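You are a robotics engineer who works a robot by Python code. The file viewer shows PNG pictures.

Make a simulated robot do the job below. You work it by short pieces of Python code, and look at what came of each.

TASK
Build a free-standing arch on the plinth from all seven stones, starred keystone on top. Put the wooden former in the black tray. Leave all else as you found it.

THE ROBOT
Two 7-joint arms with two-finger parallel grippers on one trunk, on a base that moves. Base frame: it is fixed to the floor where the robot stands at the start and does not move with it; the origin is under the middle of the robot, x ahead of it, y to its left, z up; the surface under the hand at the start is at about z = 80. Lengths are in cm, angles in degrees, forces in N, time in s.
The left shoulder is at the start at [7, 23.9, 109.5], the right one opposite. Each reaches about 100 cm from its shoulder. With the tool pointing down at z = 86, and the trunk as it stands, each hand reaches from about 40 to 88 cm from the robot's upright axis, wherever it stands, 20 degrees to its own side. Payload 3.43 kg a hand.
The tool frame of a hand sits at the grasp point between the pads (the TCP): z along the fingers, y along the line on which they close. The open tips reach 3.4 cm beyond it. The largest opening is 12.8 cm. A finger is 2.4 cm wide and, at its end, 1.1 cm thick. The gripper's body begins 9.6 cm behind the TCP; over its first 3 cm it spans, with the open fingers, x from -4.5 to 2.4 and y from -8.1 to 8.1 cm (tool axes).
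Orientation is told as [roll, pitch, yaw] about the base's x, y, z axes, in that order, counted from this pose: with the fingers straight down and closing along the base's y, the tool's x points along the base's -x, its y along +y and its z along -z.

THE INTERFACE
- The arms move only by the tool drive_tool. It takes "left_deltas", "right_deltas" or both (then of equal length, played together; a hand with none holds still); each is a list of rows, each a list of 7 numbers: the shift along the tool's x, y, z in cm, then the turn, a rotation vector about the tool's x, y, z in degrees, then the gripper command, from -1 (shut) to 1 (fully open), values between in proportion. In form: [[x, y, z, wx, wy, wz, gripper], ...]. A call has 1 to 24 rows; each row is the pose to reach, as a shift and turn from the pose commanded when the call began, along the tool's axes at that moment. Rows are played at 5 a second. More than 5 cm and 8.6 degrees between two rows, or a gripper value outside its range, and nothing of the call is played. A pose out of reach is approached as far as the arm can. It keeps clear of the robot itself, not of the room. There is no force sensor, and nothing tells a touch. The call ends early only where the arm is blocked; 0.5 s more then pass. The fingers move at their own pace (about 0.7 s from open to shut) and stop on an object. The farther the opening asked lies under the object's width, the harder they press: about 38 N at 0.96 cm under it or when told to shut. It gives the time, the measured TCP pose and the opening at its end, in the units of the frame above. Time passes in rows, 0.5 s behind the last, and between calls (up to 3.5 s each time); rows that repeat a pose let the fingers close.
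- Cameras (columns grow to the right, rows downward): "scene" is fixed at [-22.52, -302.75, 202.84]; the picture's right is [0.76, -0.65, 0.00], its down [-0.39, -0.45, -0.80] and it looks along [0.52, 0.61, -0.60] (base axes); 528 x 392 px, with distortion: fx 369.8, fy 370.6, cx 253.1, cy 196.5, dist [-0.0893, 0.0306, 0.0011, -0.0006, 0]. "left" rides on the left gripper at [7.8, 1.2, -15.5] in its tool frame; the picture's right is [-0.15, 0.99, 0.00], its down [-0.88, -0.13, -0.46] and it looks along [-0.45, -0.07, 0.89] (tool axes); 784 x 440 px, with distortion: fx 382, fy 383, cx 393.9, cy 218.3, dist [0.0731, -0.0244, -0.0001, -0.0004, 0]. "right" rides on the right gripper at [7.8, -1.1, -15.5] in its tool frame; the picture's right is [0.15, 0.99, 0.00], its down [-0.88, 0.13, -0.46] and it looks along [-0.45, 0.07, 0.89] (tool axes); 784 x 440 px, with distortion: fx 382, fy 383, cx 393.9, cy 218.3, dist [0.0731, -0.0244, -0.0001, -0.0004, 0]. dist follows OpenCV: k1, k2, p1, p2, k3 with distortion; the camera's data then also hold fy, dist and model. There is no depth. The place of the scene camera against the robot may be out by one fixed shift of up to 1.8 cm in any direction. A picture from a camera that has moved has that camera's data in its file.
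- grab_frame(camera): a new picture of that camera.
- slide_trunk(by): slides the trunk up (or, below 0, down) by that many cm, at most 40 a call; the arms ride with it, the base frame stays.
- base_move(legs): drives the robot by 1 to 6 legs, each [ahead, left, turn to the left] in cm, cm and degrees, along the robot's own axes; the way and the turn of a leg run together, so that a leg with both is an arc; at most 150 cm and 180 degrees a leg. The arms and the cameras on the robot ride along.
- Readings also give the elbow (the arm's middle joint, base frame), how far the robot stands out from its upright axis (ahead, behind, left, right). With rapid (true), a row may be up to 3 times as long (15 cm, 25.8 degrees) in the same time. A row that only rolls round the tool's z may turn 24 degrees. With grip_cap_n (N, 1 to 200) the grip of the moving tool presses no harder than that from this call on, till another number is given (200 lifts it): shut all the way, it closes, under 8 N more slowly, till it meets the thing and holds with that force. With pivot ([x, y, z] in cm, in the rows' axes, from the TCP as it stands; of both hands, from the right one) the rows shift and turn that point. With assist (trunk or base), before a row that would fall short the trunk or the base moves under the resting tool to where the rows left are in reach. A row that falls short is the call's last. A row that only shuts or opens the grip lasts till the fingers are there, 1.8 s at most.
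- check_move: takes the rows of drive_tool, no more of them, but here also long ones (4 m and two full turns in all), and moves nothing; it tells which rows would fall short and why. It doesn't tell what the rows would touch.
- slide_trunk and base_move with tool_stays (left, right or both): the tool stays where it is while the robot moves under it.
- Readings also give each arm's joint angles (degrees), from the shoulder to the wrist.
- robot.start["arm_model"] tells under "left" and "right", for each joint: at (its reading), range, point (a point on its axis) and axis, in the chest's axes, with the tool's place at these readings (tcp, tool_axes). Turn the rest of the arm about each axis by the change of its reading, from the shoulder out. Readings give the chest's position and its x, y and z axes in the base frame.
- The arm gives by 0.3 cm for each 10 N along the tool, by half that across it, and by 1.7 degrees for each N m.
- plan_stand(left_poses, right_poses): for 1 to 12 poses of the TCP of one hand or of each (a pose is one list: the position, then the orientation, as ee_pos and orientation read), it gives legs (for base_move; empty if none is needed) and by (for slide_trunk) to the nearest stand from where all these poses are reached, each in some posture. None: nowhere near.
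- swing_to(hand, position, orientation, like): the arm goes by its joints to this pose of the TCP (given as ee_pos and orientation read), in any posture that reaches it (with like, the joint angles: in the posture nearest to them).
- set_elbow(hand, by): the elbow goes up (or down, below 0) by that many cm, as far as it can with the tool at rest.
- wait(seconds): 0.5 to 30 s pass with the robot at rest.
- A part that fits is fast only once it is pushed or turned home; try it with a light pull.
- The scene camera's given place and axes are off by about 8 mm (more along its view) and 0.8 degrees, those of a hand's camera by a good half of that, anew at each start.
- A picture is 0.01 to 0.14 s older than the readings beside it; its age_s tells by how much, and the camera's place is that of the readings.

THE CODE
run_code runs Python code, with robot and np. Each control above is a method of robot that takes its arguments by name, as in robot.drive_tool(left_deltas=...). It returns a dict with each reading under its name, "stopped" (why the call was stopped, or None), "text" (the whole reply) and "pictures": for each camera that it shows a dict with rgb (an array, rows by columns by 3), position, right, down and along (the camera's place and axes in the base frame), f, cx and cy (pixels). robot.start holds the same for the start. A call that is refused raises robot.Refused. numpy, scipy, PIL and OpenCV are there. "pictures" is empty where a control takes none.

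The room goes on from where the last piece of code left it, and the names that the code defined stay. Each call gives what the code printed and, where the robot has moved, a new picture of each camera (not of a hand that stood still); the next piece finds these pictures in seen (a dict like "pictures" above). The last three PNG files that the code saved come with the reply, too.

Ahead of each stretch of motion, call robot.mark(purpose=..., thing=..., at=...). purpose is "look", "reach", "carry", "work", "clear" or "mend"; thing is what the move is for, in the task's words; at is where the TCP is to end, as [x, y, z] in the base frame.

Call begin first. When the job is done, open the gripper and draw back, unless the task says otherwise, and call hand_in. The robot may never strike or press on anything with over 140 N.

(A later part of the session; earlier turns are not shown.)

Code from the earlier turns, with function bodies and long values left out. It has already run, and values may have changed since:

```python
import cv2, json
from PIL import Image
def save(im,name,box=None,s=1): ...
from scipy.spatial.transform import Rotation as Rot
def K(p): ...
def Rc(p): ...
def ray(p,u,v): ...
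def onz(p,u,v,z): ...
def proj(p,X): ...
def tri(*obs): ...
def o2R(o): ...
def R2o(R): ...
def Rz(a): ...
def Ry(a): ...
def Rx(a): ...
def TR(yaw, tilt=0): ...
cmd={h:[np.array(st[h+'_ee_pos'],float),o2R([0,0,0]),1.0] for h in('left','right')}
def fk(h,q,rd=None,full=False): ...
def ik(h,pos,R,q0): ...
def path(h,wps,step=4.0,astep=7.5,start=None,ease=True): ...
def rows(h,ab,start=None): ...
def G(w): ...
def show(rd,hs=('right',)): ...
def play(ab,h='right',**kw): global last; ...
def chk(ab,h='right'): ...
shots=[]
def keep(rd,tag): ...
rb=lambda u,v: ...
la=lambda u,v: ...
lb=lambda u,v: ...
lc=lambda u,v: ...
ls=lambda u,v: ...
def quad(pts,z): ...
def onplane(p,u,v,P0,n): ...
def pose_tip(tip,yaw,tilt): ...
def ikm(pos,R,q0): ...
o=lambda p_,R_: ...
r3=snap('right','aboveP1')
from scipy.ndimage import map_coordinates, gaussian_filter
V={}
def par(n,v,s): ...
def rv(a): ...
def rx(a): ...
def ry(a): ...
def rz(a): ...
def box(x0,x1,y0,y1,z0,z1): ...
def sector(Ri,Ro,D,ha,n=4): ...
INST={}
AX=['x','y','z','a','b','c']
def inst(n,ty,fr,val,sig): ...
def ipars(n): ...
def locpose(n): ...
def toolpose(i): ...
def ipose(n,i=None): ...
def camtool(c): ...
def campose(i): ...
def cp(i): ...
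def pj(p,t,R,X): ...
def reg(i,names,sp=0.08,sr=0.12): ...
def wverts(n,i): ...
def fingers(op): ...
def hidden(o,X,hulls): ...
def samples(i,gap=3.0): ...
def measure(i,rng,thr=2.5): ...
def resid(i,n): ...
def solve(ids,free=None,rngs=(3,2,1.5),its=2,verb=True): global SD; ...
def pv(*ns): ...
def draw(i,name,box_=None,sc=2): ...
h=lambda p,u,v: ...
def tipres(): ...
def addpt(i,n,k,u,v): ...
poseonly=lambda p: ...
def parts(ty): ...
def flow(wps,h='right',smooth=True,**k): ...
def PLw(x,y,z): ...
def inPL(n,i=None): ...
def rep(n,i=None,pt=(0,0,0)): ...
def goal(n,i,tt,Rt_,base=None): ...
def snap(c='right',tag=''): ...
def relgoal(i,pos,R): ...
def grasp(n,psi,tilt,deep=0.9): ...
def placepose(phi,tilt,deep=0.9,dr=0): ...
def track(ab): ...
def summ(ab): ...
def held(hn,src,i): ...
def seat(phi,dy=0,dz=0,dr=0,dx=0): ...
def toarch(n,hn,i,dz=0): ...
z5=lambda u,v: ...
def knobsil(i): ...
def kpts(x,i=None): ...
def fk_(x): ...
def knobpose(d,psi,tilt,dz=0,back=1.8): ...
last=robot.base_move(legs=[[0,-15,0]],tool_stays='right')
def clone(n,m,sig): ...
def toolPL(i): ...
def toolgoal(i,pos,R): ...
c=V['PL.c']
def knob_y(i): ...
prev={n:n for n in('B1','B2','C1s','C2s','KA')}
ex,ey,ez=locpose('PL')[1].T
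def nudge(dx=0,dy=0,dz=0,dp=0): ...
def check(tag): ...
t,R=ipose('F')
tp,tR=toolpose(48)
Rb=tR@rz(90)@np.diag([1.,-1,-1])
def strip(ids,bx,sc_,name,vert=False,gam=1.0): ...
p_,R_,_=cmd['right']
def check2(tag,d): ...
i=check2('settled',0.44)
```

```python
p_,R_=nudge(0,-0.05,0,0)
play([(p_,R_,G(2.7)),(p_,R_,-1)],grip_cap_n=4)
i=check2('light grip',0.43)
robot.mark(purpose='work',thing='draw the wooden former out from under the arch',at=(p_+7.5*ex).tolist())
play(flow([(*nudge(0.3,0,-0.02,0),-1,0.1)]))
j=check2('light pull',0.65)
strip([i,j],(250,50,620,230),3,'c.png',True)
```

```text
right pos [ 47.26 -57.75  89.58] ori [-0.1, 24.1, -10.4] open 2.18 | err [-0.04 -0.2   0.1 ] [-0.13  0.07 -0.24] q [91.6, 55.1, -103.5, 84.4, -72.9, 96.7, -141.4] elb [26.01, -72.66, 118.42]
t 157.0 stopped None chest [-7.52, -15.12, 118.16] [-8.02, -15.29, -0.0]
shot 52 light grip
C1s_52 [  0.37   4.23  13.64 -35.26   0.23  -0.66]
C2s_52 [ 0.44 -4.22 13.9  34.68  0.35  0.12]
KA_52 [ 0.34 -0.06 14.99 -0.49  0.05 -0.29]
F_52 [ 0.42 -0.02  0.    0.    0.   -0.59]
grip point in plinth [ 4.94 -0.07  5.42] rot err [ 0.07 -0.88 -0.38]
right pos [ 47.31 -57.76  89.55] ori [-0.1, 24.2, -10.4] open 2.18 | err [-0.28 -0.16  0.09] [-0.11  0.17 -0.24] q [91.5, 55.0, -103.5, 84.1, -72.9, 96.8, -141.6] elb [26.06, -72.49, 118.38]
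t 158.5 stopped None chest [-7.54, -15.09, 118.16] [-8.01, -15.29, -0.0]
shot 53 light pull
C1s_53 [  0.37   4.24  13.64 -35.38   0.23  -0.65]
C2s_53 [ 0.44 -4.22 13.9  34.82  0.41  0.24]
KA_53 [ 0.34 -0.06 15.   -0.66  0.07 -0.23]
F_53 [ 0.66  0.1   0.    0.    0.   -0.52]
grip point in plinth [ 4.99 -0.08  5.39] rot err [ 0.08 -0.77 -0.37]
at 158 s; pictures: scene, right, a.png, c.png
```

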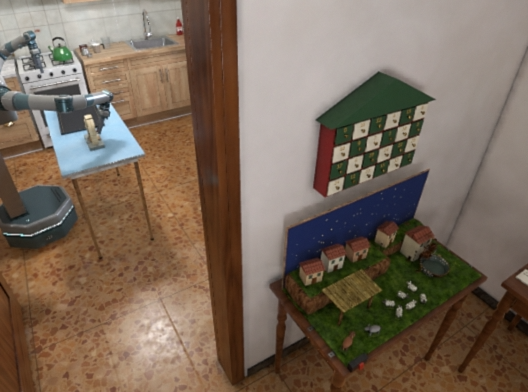

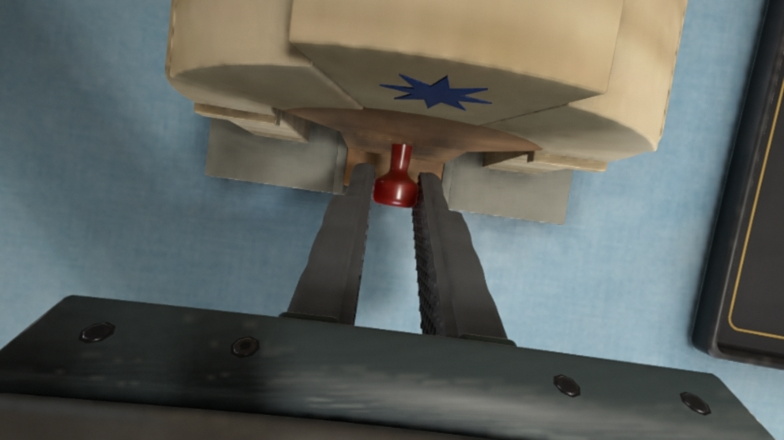

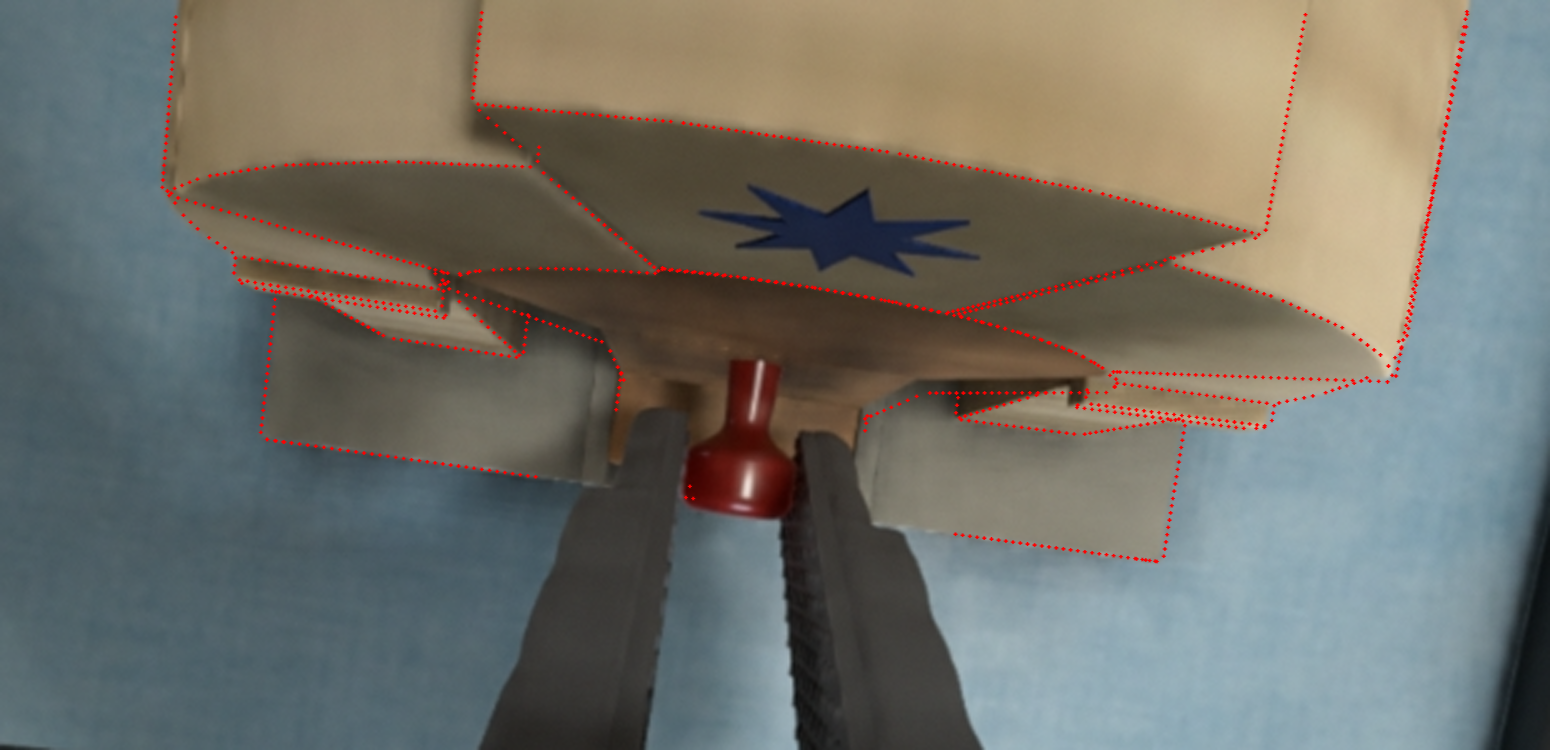

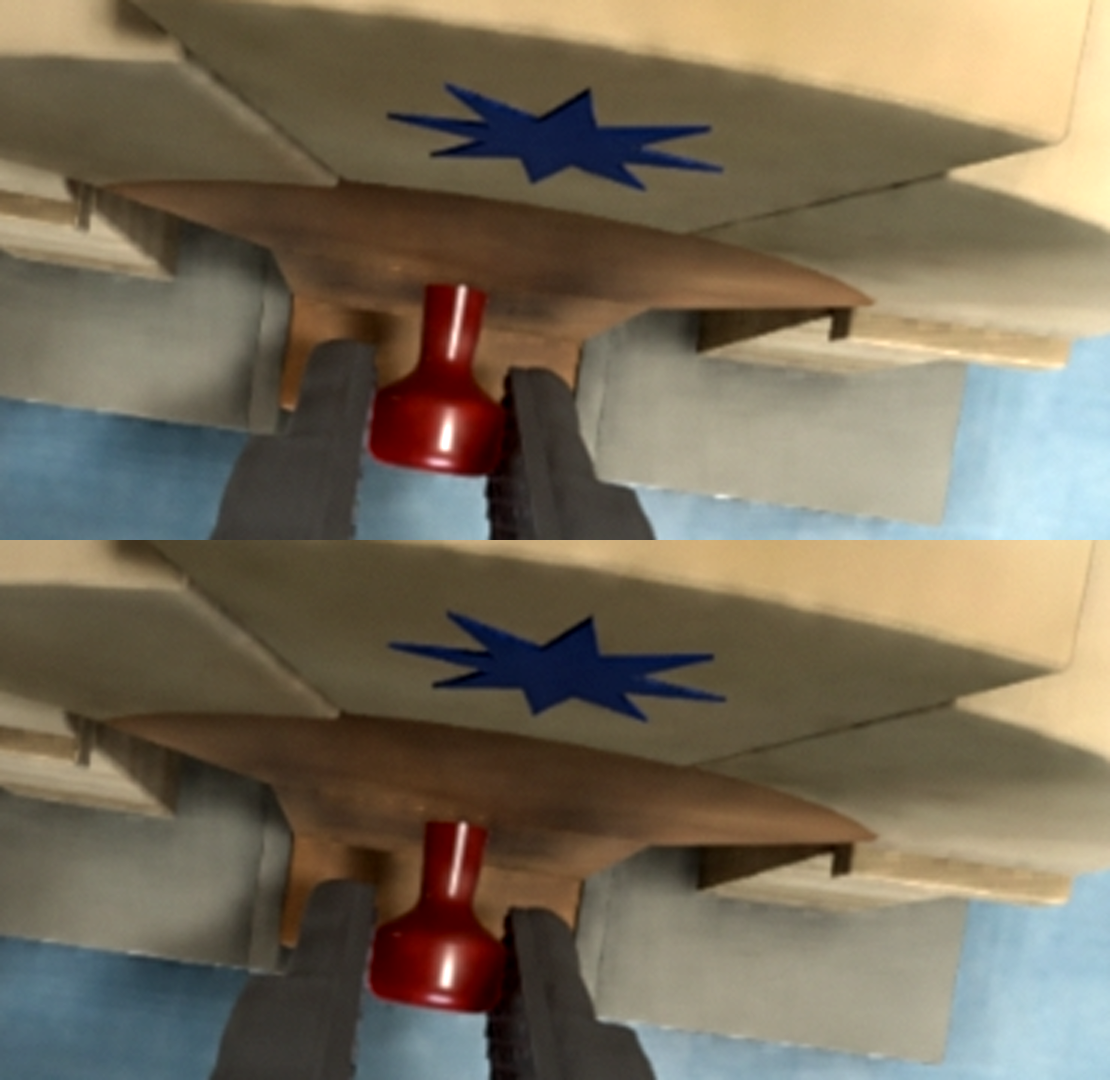

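```python
play(flow([(*nudge(0.4,0.03,-0.01,0),-1,0.1)]))
k=check2('light pull 2',0.6)
strip([j,k],(250,50,620,230),3,'c.png',True)
```

```text
right pos [ 47.79 -57.9   89.45] ori [0.0, 24.2, -10.5] open 2.19 | err [-0.2  -0.26 -0.  ] [-0.02  0.15 -0.38] q [91.4, 54.5, -103.3, 82.9, -72.8, 96.9, -142.2] elb [26.3, -72.44, 118.12]
t 159.9 stopped None chest [-7.64, -14.99, 118.23] [-8.01, -15.29, 0.1]
shot 54 light pull 2
C1s_54 [  0.42   4.25  13.62 -35.71   0.49  -0.98]
C2s_54 [ 0.49 -4.22 13.91 34.99  0.32  0.38]
KA_54 [ 0.37 -0.04 14.98 -0.8   0.12 -0.46]
F_54 [ 0.46 -0.01  0.    0.    0.   -0.91]
grip point in plinth [ 5.43 -0.08  5.38] rot err [ 0.1  -0.79 -0.46]
at 160 s; pictures: scene, right, a.png, c.png
```

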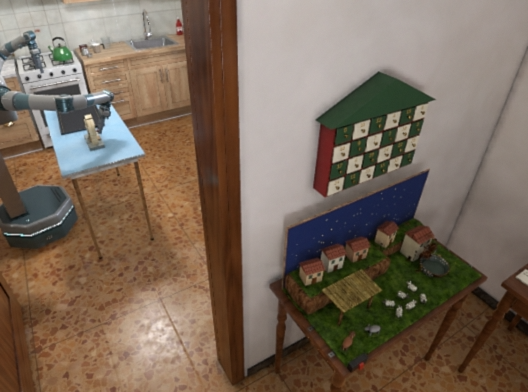

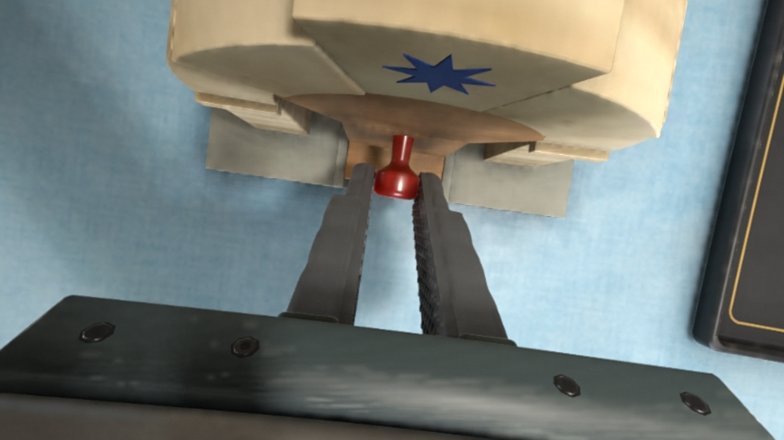

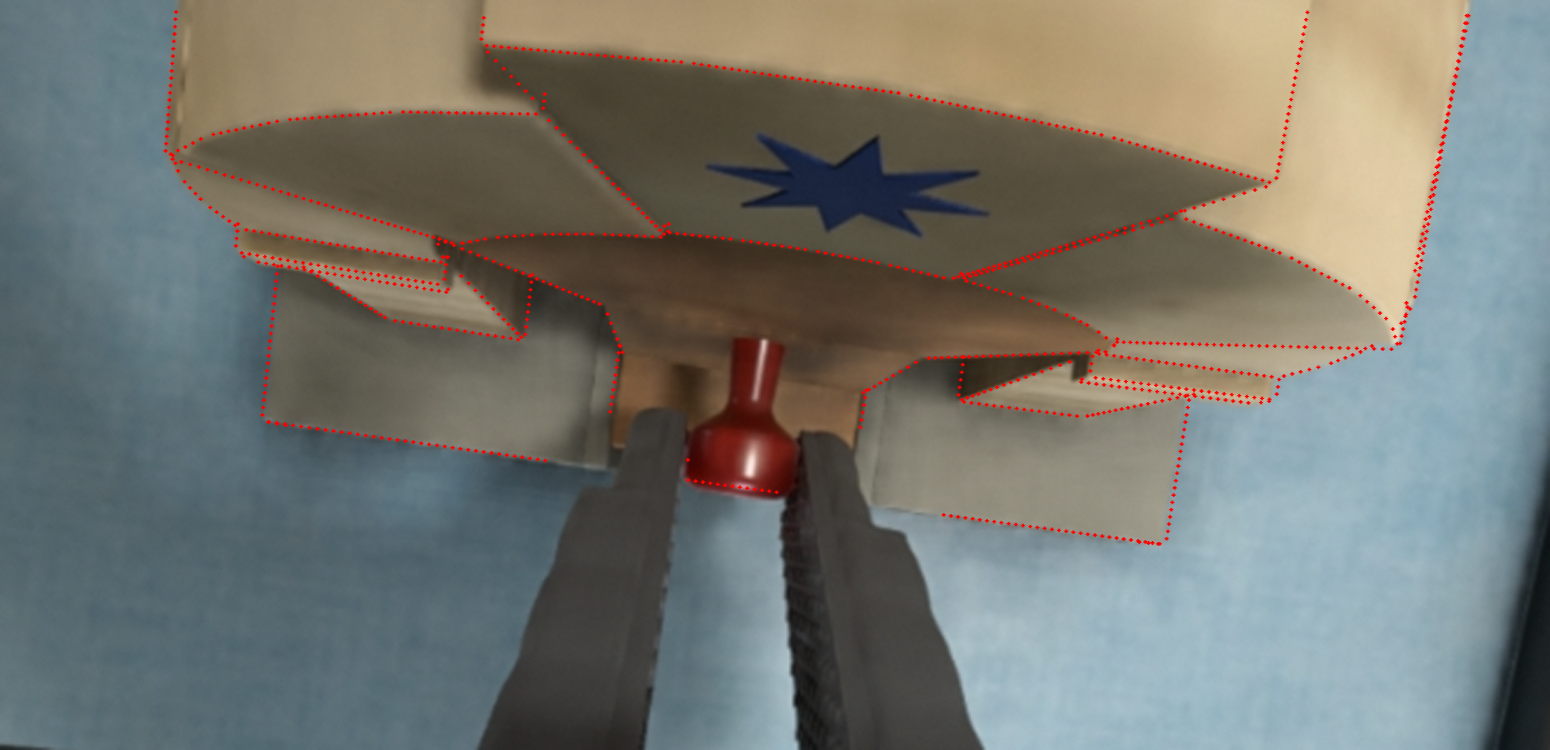

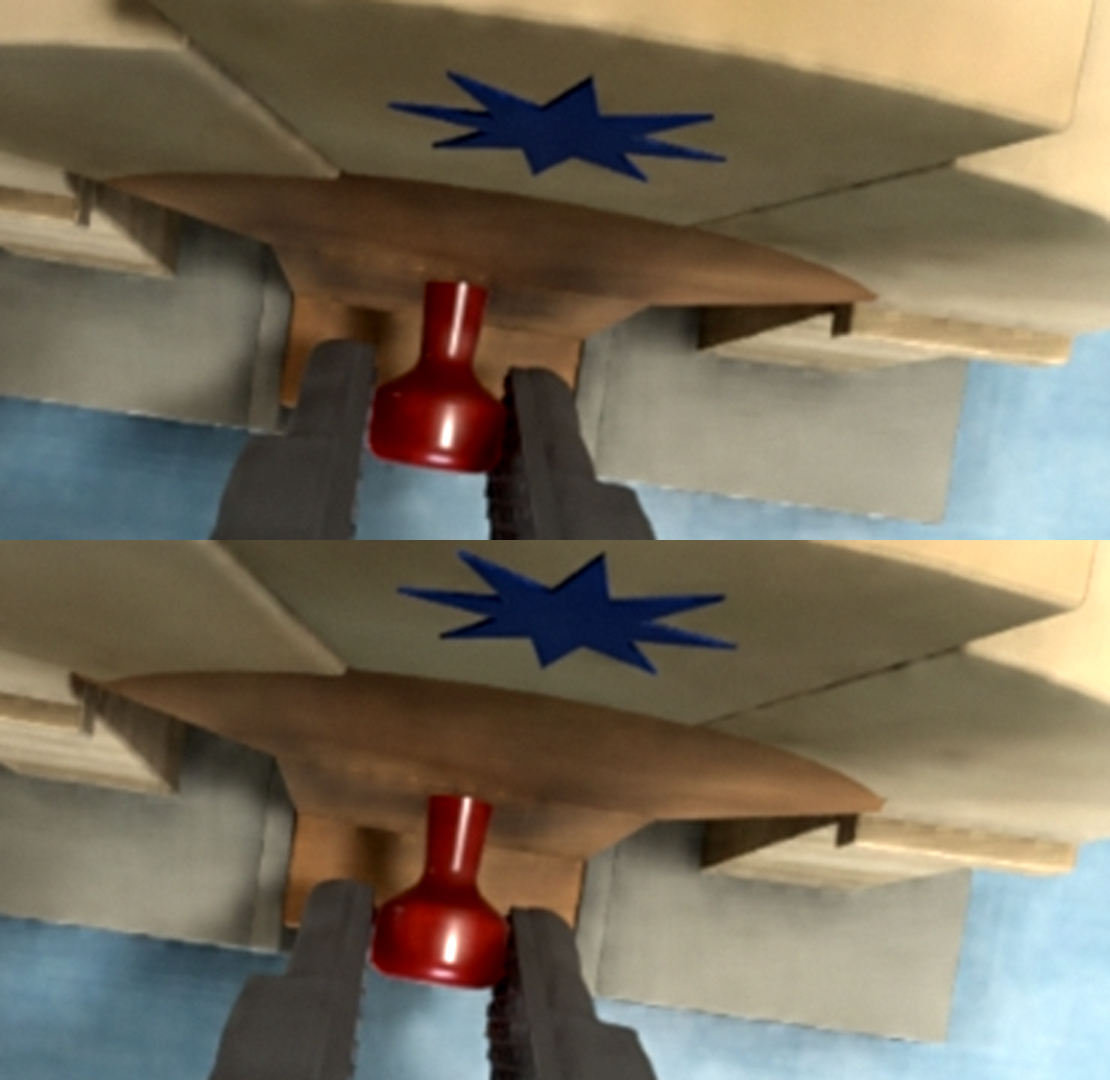

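```python
robot.mark(purpose='mend',thing='bring the three top stones back flush with the former',at=knobpose(0,c,-25)[0].tolist())
p_,R_,_=cmd['right']
# unloaded command-to-true offset as seen in shot 51
pk,Rk=toolgoal(51,*knobpose(0.47,c-0.15,-25))
play([(p_,R_,G(2.7))]+path('right',[(pk,Rk,G(2.7),0.4)],start=(p_,R_,G(2.7)))+[(pk,Rk,G(2.7))])
i=check2('recentred',0.46);knob_y(i)
```

```text
right pos [ 46.85 -57.74  89.72] ori [-0.3, 25.0, -10.2] open 2.67 | err [-0.21 -0.26  0.06] [-0.2  -0.01 -0.19] q [91.5, 55.2, -103.3, 84.7, -72.7, 97.6, -141.5] elb [25.84, -72.46, 118.08]
t 161.4 stopped None chest [-7.6, -15.04, 118.23] [-8.01, -15.29, 0.1]
shot 55 recentred
C1s_55 [  0.4    4.25  13.63 -35.66   0.42  -0.58]
C2s_55 [ 0.46 -4.19 13.96 34.84  0.29  0.06]
KA_55 [ 0.37 -0.05 14.99 -0.7   0.03 -0.5 ]
F_55 [ 0.45 -0.04  0.    0.    0.   -0.87]
grip point in plinth [ 4.5  -0.17  5.55] rot err [-0.06 -0.    0.11]
knob edges in tool y [-1.    1.25 -1.    1.25 -1.01  1.25] mid 0.123
at 161 s; pictures: scene, right, a.png
```

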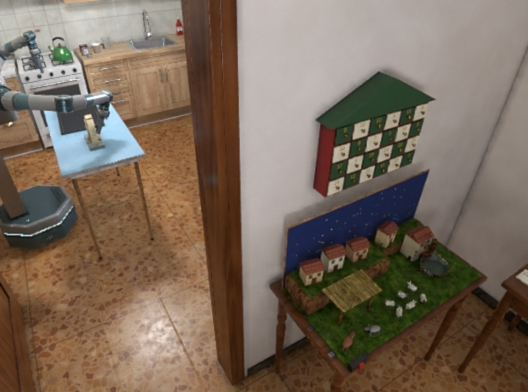

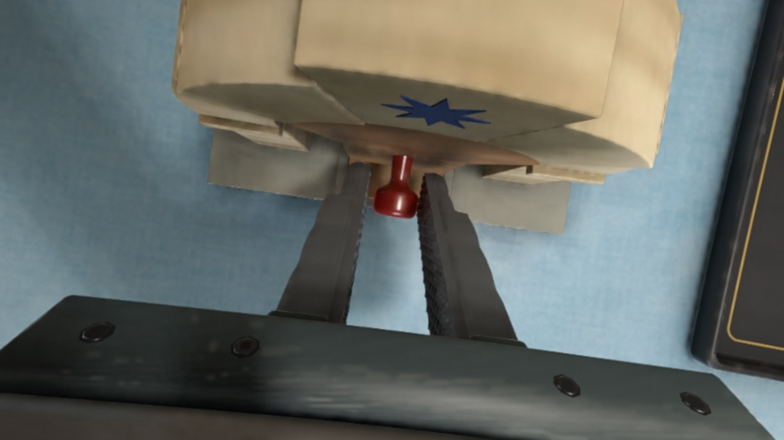

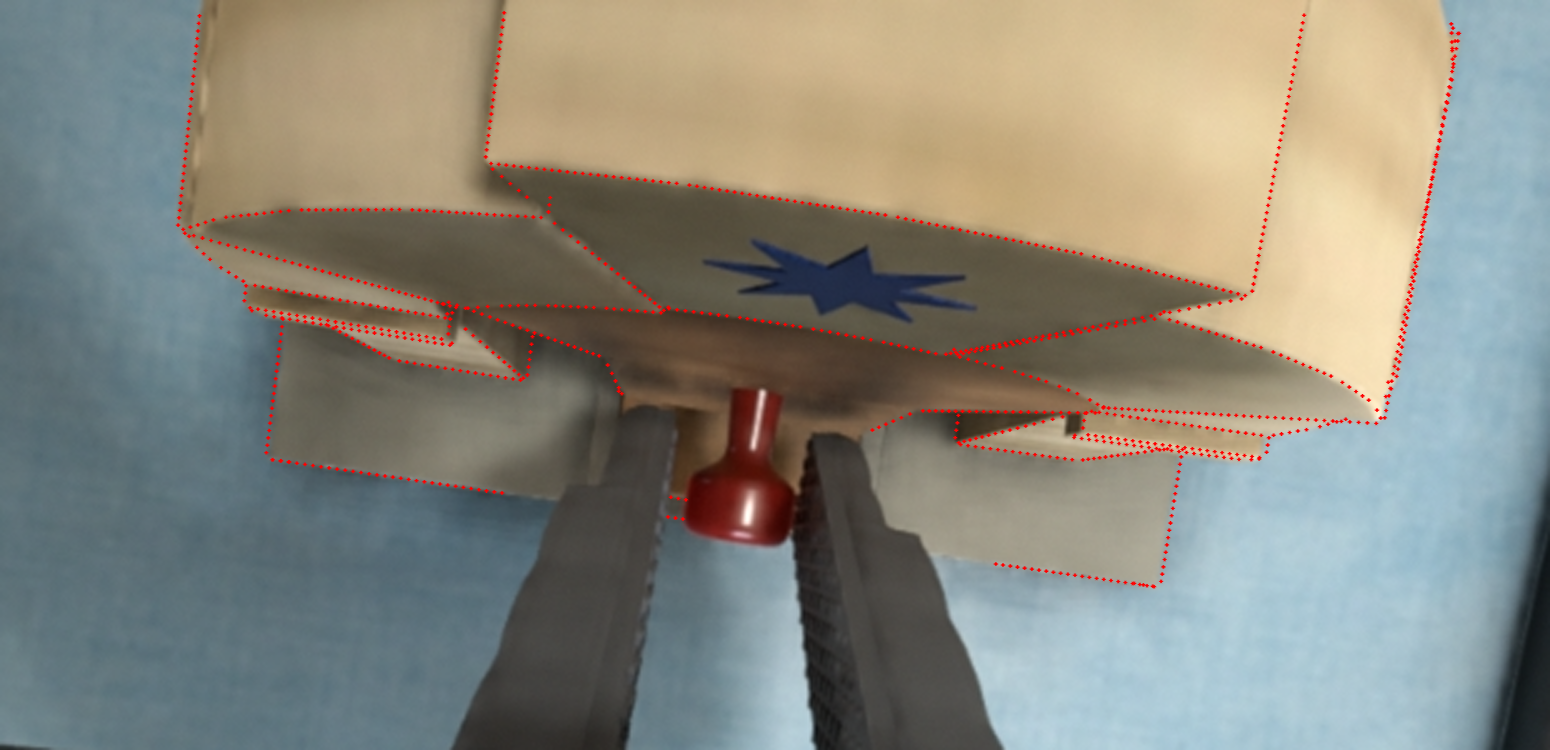

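```python
p_,R_=nudge(0,0.12,0,0)
play([(p_,R_,G(2.7)),(p_,R_,G(2.7)),(p_,R_,-1)],grip_cap_n=38)
i=check2('regripped',0.45)
def sethF(i):
    t,R=ipose('F_%d'%i);tp,tR=toolpose(i);Rb=tR@rz(90)@np.diag([1.,-1,-1]);inst('hF','former','tool',[*(Rb.T@(t-tp)),*Rot.from_matrix(Rb.T@R).as_euler('xyz',degrees=True)],[.05,.05,.05,.3,.3,.3])
sethF(i)
a1=nudge(0,0,0.15,0.1);a2=nudge(-0.55,0.02,0.15,0.1)
play(flow([(*a1,-1,0.1),(*a2,-1,0.15)]))
j=check('ridden back')
```

```text
right pos [ 47.   -57.73  89.68] ori [-0.2, 25.2, -10.2] open 2.07 | err [-0.08 -0.36  0.02] [-0.08  0.17 -0.23] q [91.5, 55.0, -103.2, 84.5, -72.6, 97.7, -141.5] elb [25.61, -72.28, 118.07]
t 162.3 stopped None chest [-7.56, -15.0, 118.2] [-8.01, -15.29, 0.1]
shot 56 regripped
C1s_56 [  0.4    4.23  13.66 -35.59   0.36  -0.4 ]
C2s_56 [ 0.47 -4.19 13.96 34.86  0.44  0.03]
KA_56 [ 0.37 -0.05 14.98 -0.79  0.04 -0.31]
F_56 [ 0.45 -0.01  0.    0.    0.   -0.47]
grip point in plinth [ 4.57 -0.04  5.59] rot err [-0.1   0.11  0.13]
right pos [ 46.48 -57.47  89.79] ori [-0.2, 24.9, -10.1] open 2.07 | err [-0.06 -0.22 -0.02] [-0.15 -0.22 -0.13] q [91.6, 55.6, -103.2, 85.9, -72.7, 97.5, -140.7] elb [25.77, -72.77, 118.21]
t 164.1 stopped None chest [-7.54, -15.02, 118.2] [-8.01, -15.3, -0.0]
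shot 57 ridden back
C1s_57 [  0.48   4.23  13.67 -35.52   0.39  -0.09]
C2s_57 [ 0.61 -4.19 13.97 34.94 -0.01  0.01]
KA_57 [ 0.27 -0.05 15.   -0.69 -0.12 -0.15]
grip point in plinth [ 4.13 -0.03  5.63] rot err [-0.03 -0.04  0.18]
hF in plinth [0.02 0.01 0.03] rpy [ 0.08 -0.14 -0.42]
at 164 s; pictures: scene, right, a.png
```

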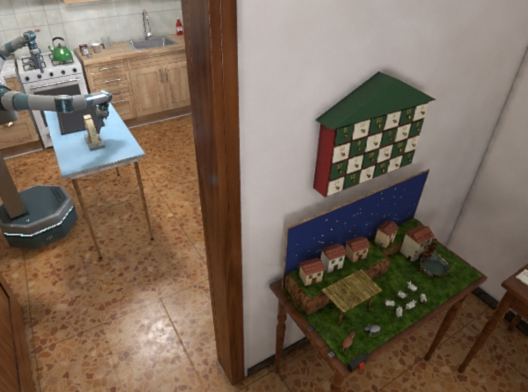

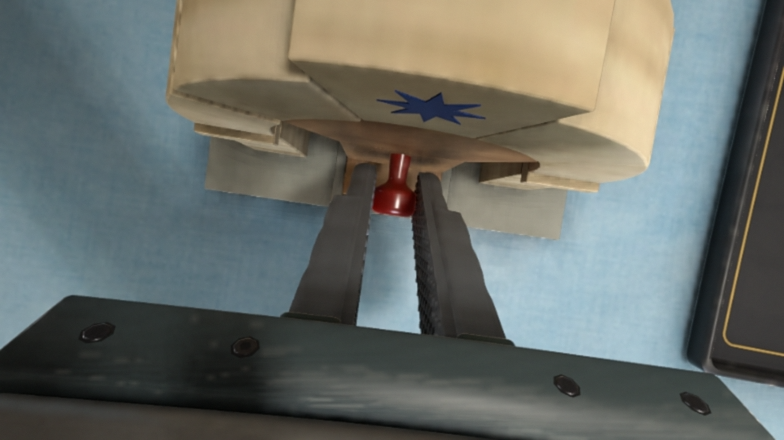

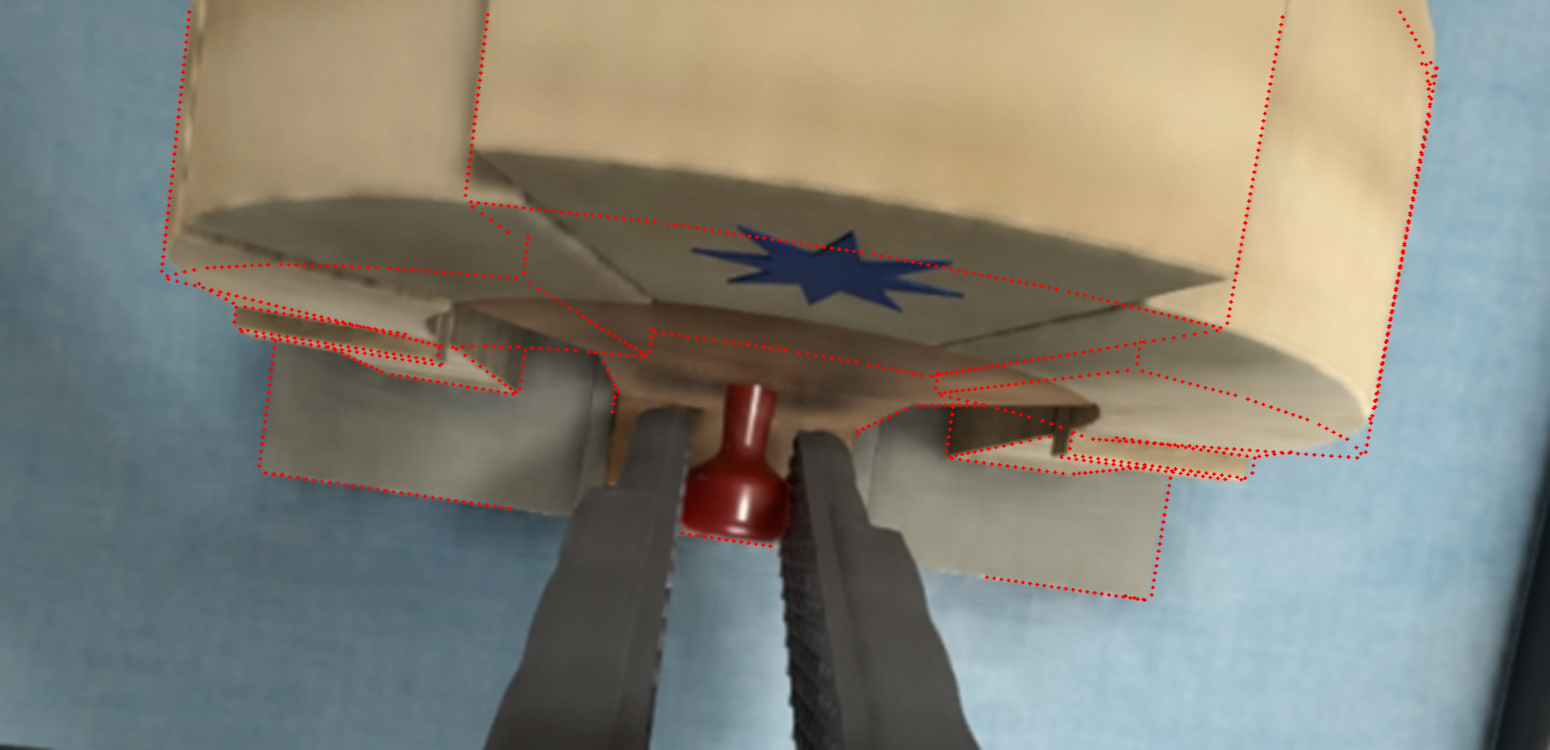

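```python
def around(i,X,w,h,sc_):
    u=proj(cp(i),X)[0].astype(int);x0=int(np.clip(u[0]-w//2,0,784-w));y0=int(np.clip(u[1]-h//2,0,440-h))
    im=cv2.resize(shots[i]['p']['rgb'][y0:y0+h,x0:x0+w],None,fx=sc_,fy=sc_,interpolation=cv2.INTER_CUBIC).astype(float);lo,hi=np.percentile(im,[1,99]);return np.clip((im-lo)/(hi-lo)*255,0,255).astype(np.uint8)
Image.fromarray(around(45,PLw(4.4,0,0),130,60,11)).save('a.png')
Image.fromarray(np.hstack([around(i,PLw(3.8,0,0),70,110,7) for i in(14,19,25)])).save('b.png')
Image.fromarray(np.hstack([around(23,PLw(3.5,0,0),70,60,10),around(39,PLw(3.5,1,0),70,60,10)])).save('c.png')
```

```text
at 164 s; pictures: a.png, b.png, c.png
```

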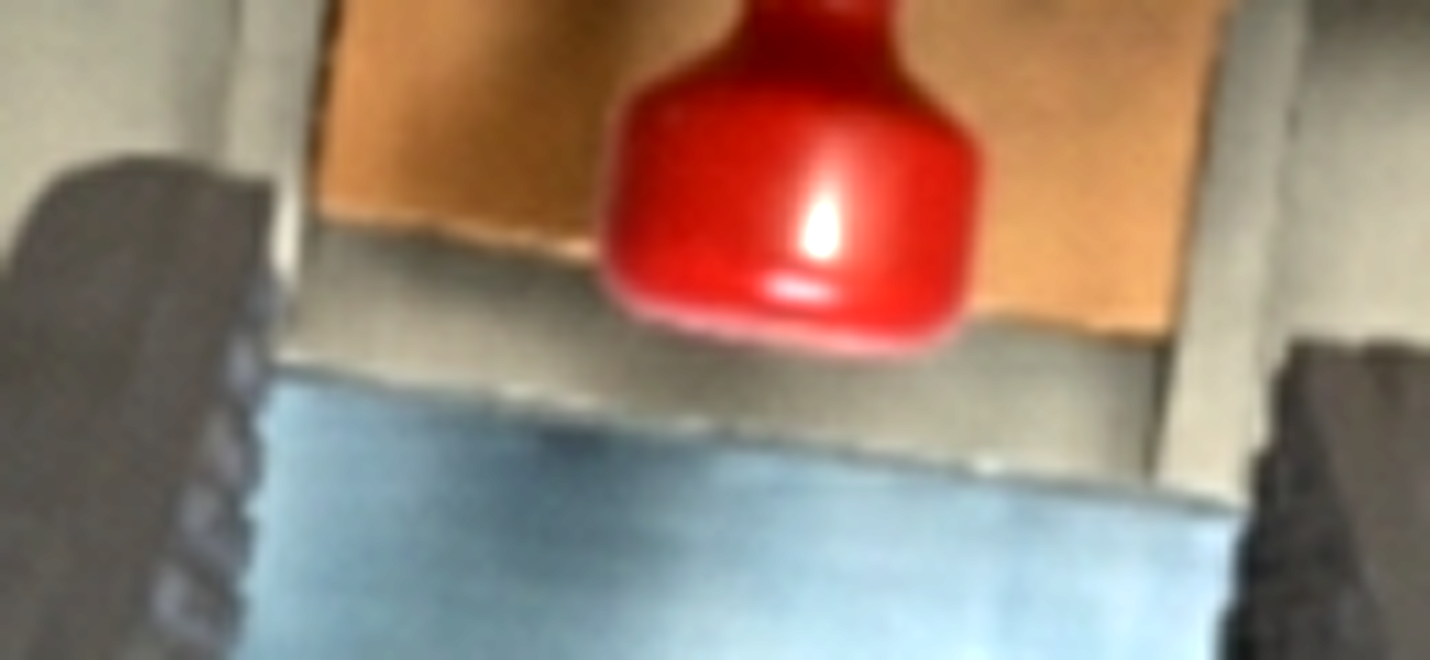

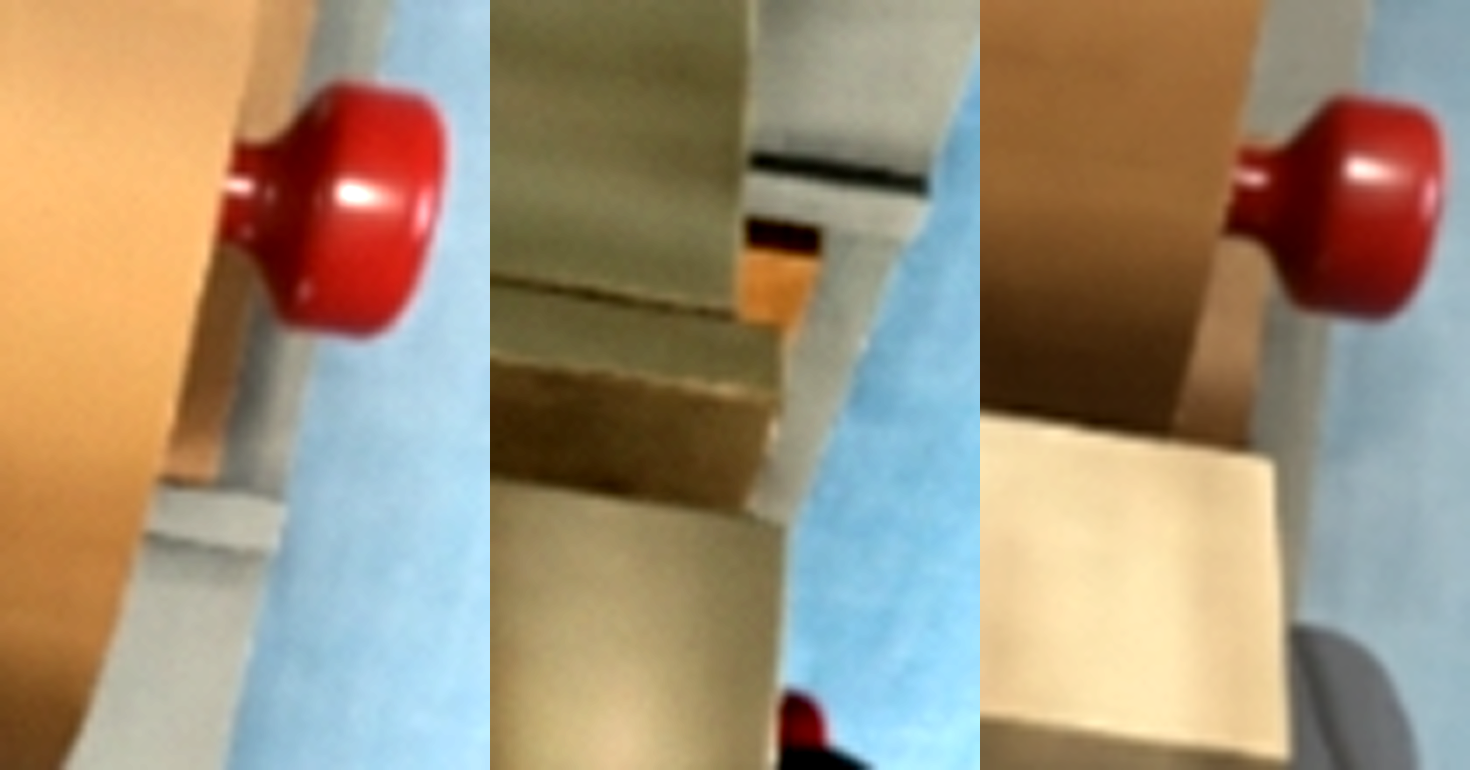

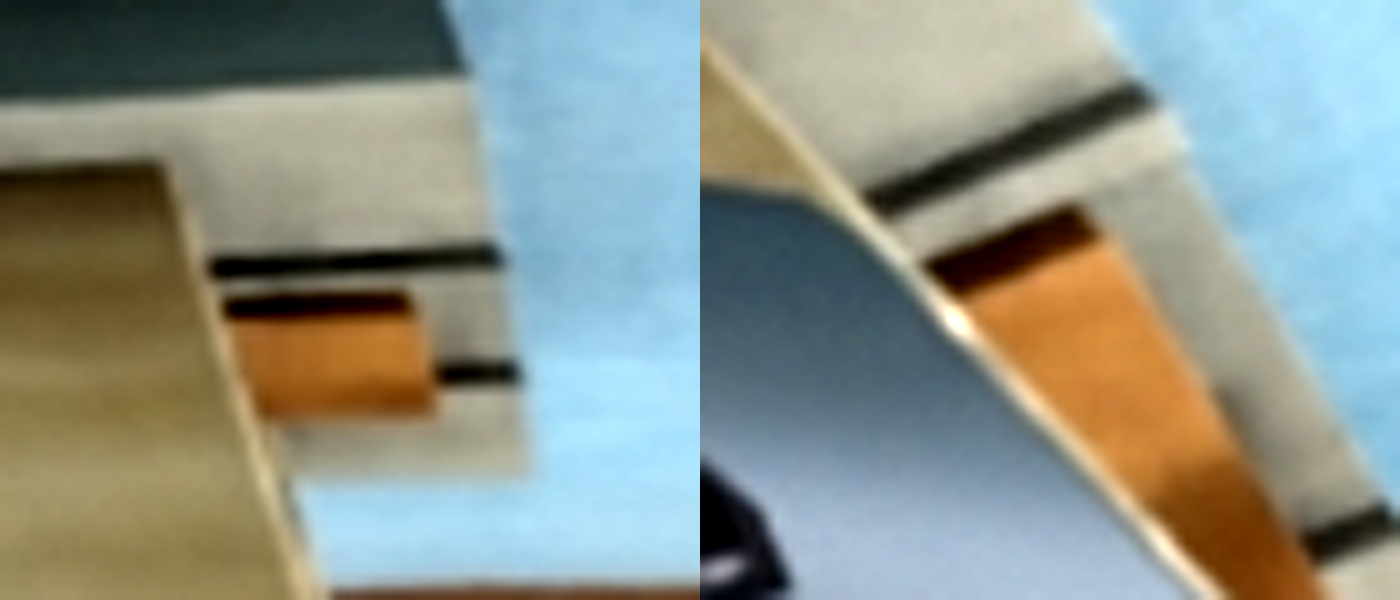

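```python
def escore(i,names):
    s=shots[i];S=samples(i);tot=0;cnt=0
    for n in names:
        if n not in S: continue
        o=S[n];f=lambda d:np.stack([map_coordinates(s['img'][...,ch],[(o['u']+d*o['n'])[:,1],(o['u']+d*o['n'])[:,0]],order=1,mode='nearest') for ch in range(3)],-1)
        tot+=np.minimum(np.linalg.norm(f(1.5)-f(-1.5),axis=1),40).sum();cnt+=len(o['u'])
    return tot/max(cnt,1)
ref={n:np.array([V[n+'_48.'+k] for k in AX]) for n in('C1s','C2s','KA')}
def fitshot(i,span=1.0,x0=0,fmode='hF',d=0):
    reg(i,['PL','A1','A2'],0.12,0.15);names=[]
    for n in ref:
        m='%s_%d'%(n,i);inst(m,INST[n]['ty'],'plinth',ref[n]+[x0,0,0,0,0,0],[.3,.04,.06,.3,.3,1.0]);names.append(m)
    if fmode=='hF': fm='hF';fr=[]
    else: fm='F_%d'%i;inst(fm,'former','plinth',[d,0,0,0,0,0],[.3,.1,0,0,0,.7]);fr=[fm]
    shots[i]['inst']=['PL','A1','A2','B1','B2',fm]+names
    for rep_ in range(2):
        for m in names:
            xs=V[m+'.x']+np.arange(-span,span+.01,0.04)/(1+3*rep_);sc=[]
            for x in xs: V[m+'.x']=x;sc.append(escore(i,[m]))
            par(m+'.x',xs[int(np.argmax(sc))],.3)
        solve([i],free=lambda p:p.split('.')[0] in names+fr+['s%d'%i],rngs=(4,3,2) if rep_==0 else (3,2,1.5),verb=False)
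    print(' | '.join('%s %s'%(m,np.array([V[m+'.'+k] for k in AX])) for m in names));toolPL(i);rep(fm,i);draw(i,'a.png',(100,0,720,300),2);return i
def check(tag,**k): snap('right',tag);return fitshot(len(shots)-1,**k)
fitshot(57)
robot.mark(purpose='work',thing='draw the wooden former out from under the arch',at=(cmd['right'][0]+8*ex).tolist())
a1=nudge(0.1,0,-0.27,-0.35);a2=nudge(0.75,0.0,-0.33,-0.55)
play(flow([(*a1,-1,0.15),(*a2,-1,0.15)]))
j=check('flat pull')
```

```text
C1s_57 [ -0.06   4.17  13.69 -34.59  -0.3   -0.81] | C2s_57 [-0.01 -4.24 13.8  34.69 -0.7   0.83] | KA_57 [-0.12 -0.01 14.97 -0.7  -0.25 -0.2 ]
grip point in plinth [ 4.12 -0.01  5.6 ] rot err [-0.15 -0.06  0.18]
hF in plinth [ 0.02  0.02 -0.  ] rpy [-0.05 -0.17 -0.42]
right pos [ 46.9  -57.62  89.78] ori [-0.2, 25.1, -9.9] open 2.07 | err [-0.37 -0.24  0.29] [-0.01  0.52  0.07] q [91.2, 54.8, -103.0, 84.2, -72.6, 97.8, -141.8] elb [26.14, -72.34, 117.78]
t 165.9 stopped None chest [-7.85, -14.98, 118.1] [-8.02, -15.29, -0.0]
shot 58 flat pull
C1s_58 [  0.34   4.2   13.66 -34.73   0.04  -0.57] | C2s_58 [ 0.37 -4.19 13.7  34.74  0.39  0.06] | KA_58 [ 0.32 -0.01 14.97 -0.51  0.22 -0.11]
grip point in plinth [4.47 0.01 5.56] rot err [-0.04  0.17  0.29]
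hF in plinth [ 0.35  0.03 -0.02] rpy [ 0.05  0.07 -0.3 ]
at 166 s; pictures: scene, right, a.png
```

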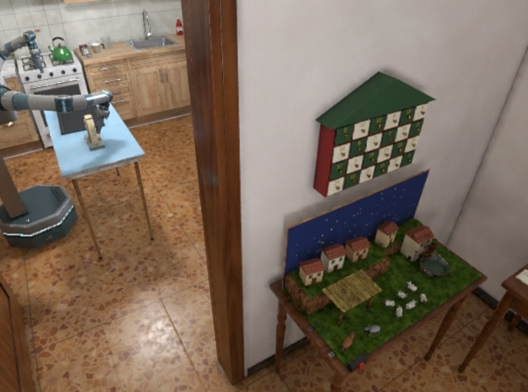

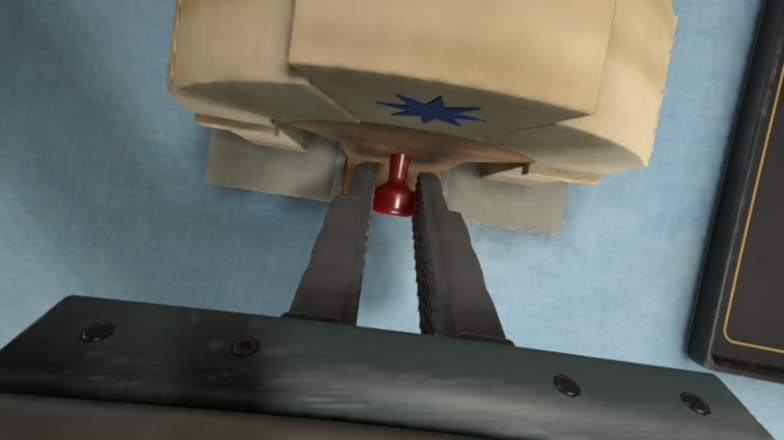

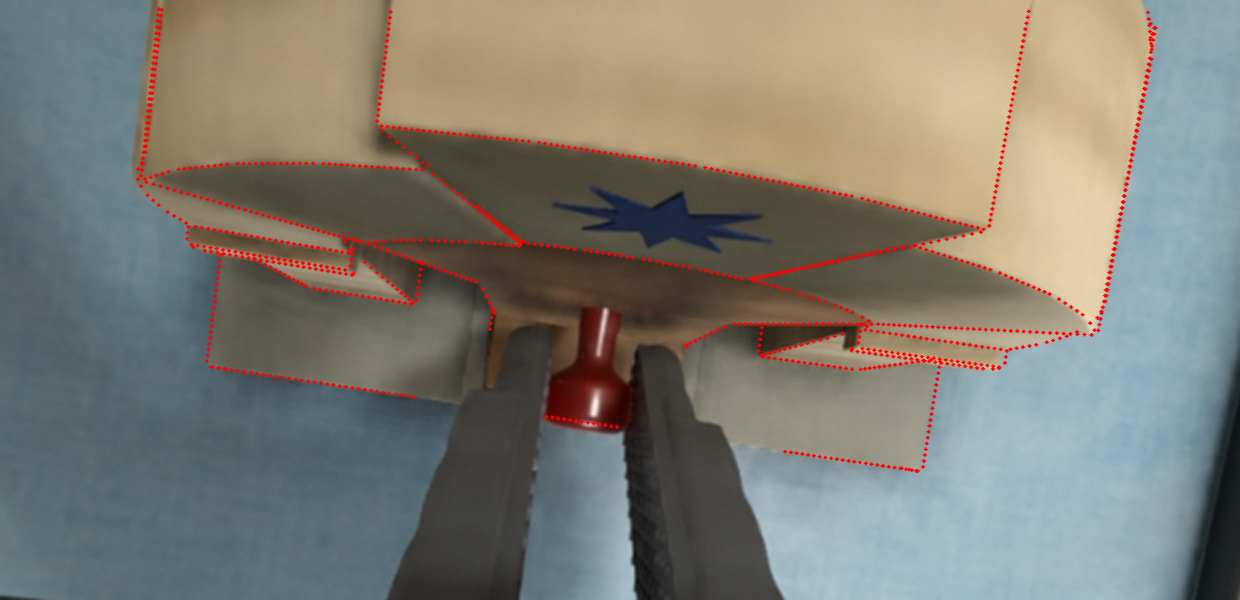

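```python
t,R=camtool('right');pt=dict(r3);pt.update(position=t,right=R[:,0],down=R[:,1],along=R[:,2])
print('pad edges (tool frame)')
for u,v in((541,298),(470,365),(400,440),(320,520),(240,597),(544,375),(490,445),(430,525),(370,610)): print(onplane(pt,u/2-.25,v/2-.25,np.array([0,-6.4,0]),np.array([0,1.,0])))
print('back edge at x=+1.2')
for u,v in((497,298),(440,347),(400,350),(330,402),(200,497),(100,570)): print(onplane(pt,u/2-.25,v/2-.25,np.array([1.2,0,0]),np.array([1.,0,0])))
save(r3['rgb'],'a.png',(0,120,320,340),4)
RL=TR(c+90,-90);print(RL.T@np.array([ex,ey,ez]).T)
def lpose(xf,ytip,z=15.3): return PLw(xf-6.4,ytip+3.4,z),RL
cmd['left']=[np.array(last['left_ee_pos']),o2R(last['left_orientation']),1.0];print(cmd['left'][0],last['left_joint angles'])
ab=path('left',[(lpose(3.0,14,19)[0],RL,1),(*lpose(3.0,10),1),(*lpose(3.0,-4.5),1),(*lpose(2.0,-4.5),1)])
q=np.array(last['left_joint angles'])
for n,(p_,R_,_) in enumerate(ab):
    q,e=ik('left',p_,R_,q)
    if n%3==0 or n==len(ab)-1: pts=fk('left',q,full=True)[2];print(n,p_,q.round(0),round(e,2),'elbow',pts[3].round(0),'wrist',pts[5].round(0))
chk(ab,'left')
```

```text
pad edges (tool frame)
[ 1.33 -6.4   3.01]
[ 1.39 -6.4  -1.65]
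[ 1.27 -6.4  -4.58]
[ 1.25 -6.4  -6.85]
[ 1.26 -6.4  -8.45]
[-0.86 -6.4   3.31]
[-0.86 -6.4  -0.71]
[-0.91 -6.4  -3.74]
[-1.05 -6.4  -5.92]
back edge at x=+1.2
[ 1.2  -7.42  2.89]
[ 1.2  -7.39 -0.56]
[ 1.2  -7.98 -1.  ]
[ 1.2  -8.   -3.52]
[ 1.2  -8.03 -6.6 ]
[ 1.2  -8.05 -8.19]
[[-0. -0.  1.]
 [-1.  0.  0.]
 [-0. -1. -0.]]
[ 36.72  27.85 115.84] [113.5, 71.8, -82.3, 115.2, -69.4, 113.4, -131.8]
0 [ 36.99  24.14 115.04] [ 112.   68.  -83.  114.  -65.  111. -124.] 0.0 elbow [ 17.  48. 126.] wrist [ 39.  26. 139.]
3 [ 37.78  13.02 112.63] [ 107.   59.  -86.  112.  -53.   99. -107.] 0.0 elbow [ 23.  44. 126.] wrist [ 44.  19. 135.]
6 [ 38.58   1.9  110.21] [100.  51. -87. 110. -46.  84. -95.] 0.0 elbow [ 28.  40. 124.] wrist [ 47.  13. 129.]
9 [ 39.38  -9.23 107.8 ] [ 93.  43. -87. 108. -41.  66. -86.] 0.0 elbow [ 32.  36. 120.] wrist [ 49.   7. 122.]
12 [ 40.18 -20.35 105.39] [ 84.  34. -87. 106. -37.  48. -81.] 0.0 elbow [ 36.  31. 114.] wrist [ 49.  -1. 114.]
15 [ 40.98 -31.47 102.98] [ 73.  24. -86. 103. -35.  30. -79.] 0.0 elbow [ 38.  23. 107.] wrist [ 48.  -9. 106.]
18 [ 41.16 -40.86  99.52] [ 63.  13. -83.  95. -35.  20. -81.] 0.0 elbow [37. 15. 99.] wrist [ 45. -18. 100.]
21 [ 39.53 -49.96  97.67] [ 61.   1. -85.  85. -36.  17. -82.] 0.0 elbow [37.  6. 98.] wrist [ 44. -27.  98.]
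24 [ 37.27 -56.93  97.67] [ 61.  -8. -86.  78. -37.  15. -83.] 0.0 elbow [36. -0. 98.] wrist [ 41. -34.  98.]
every row is in reach
at 166 s; pictures: scene, a.png
```

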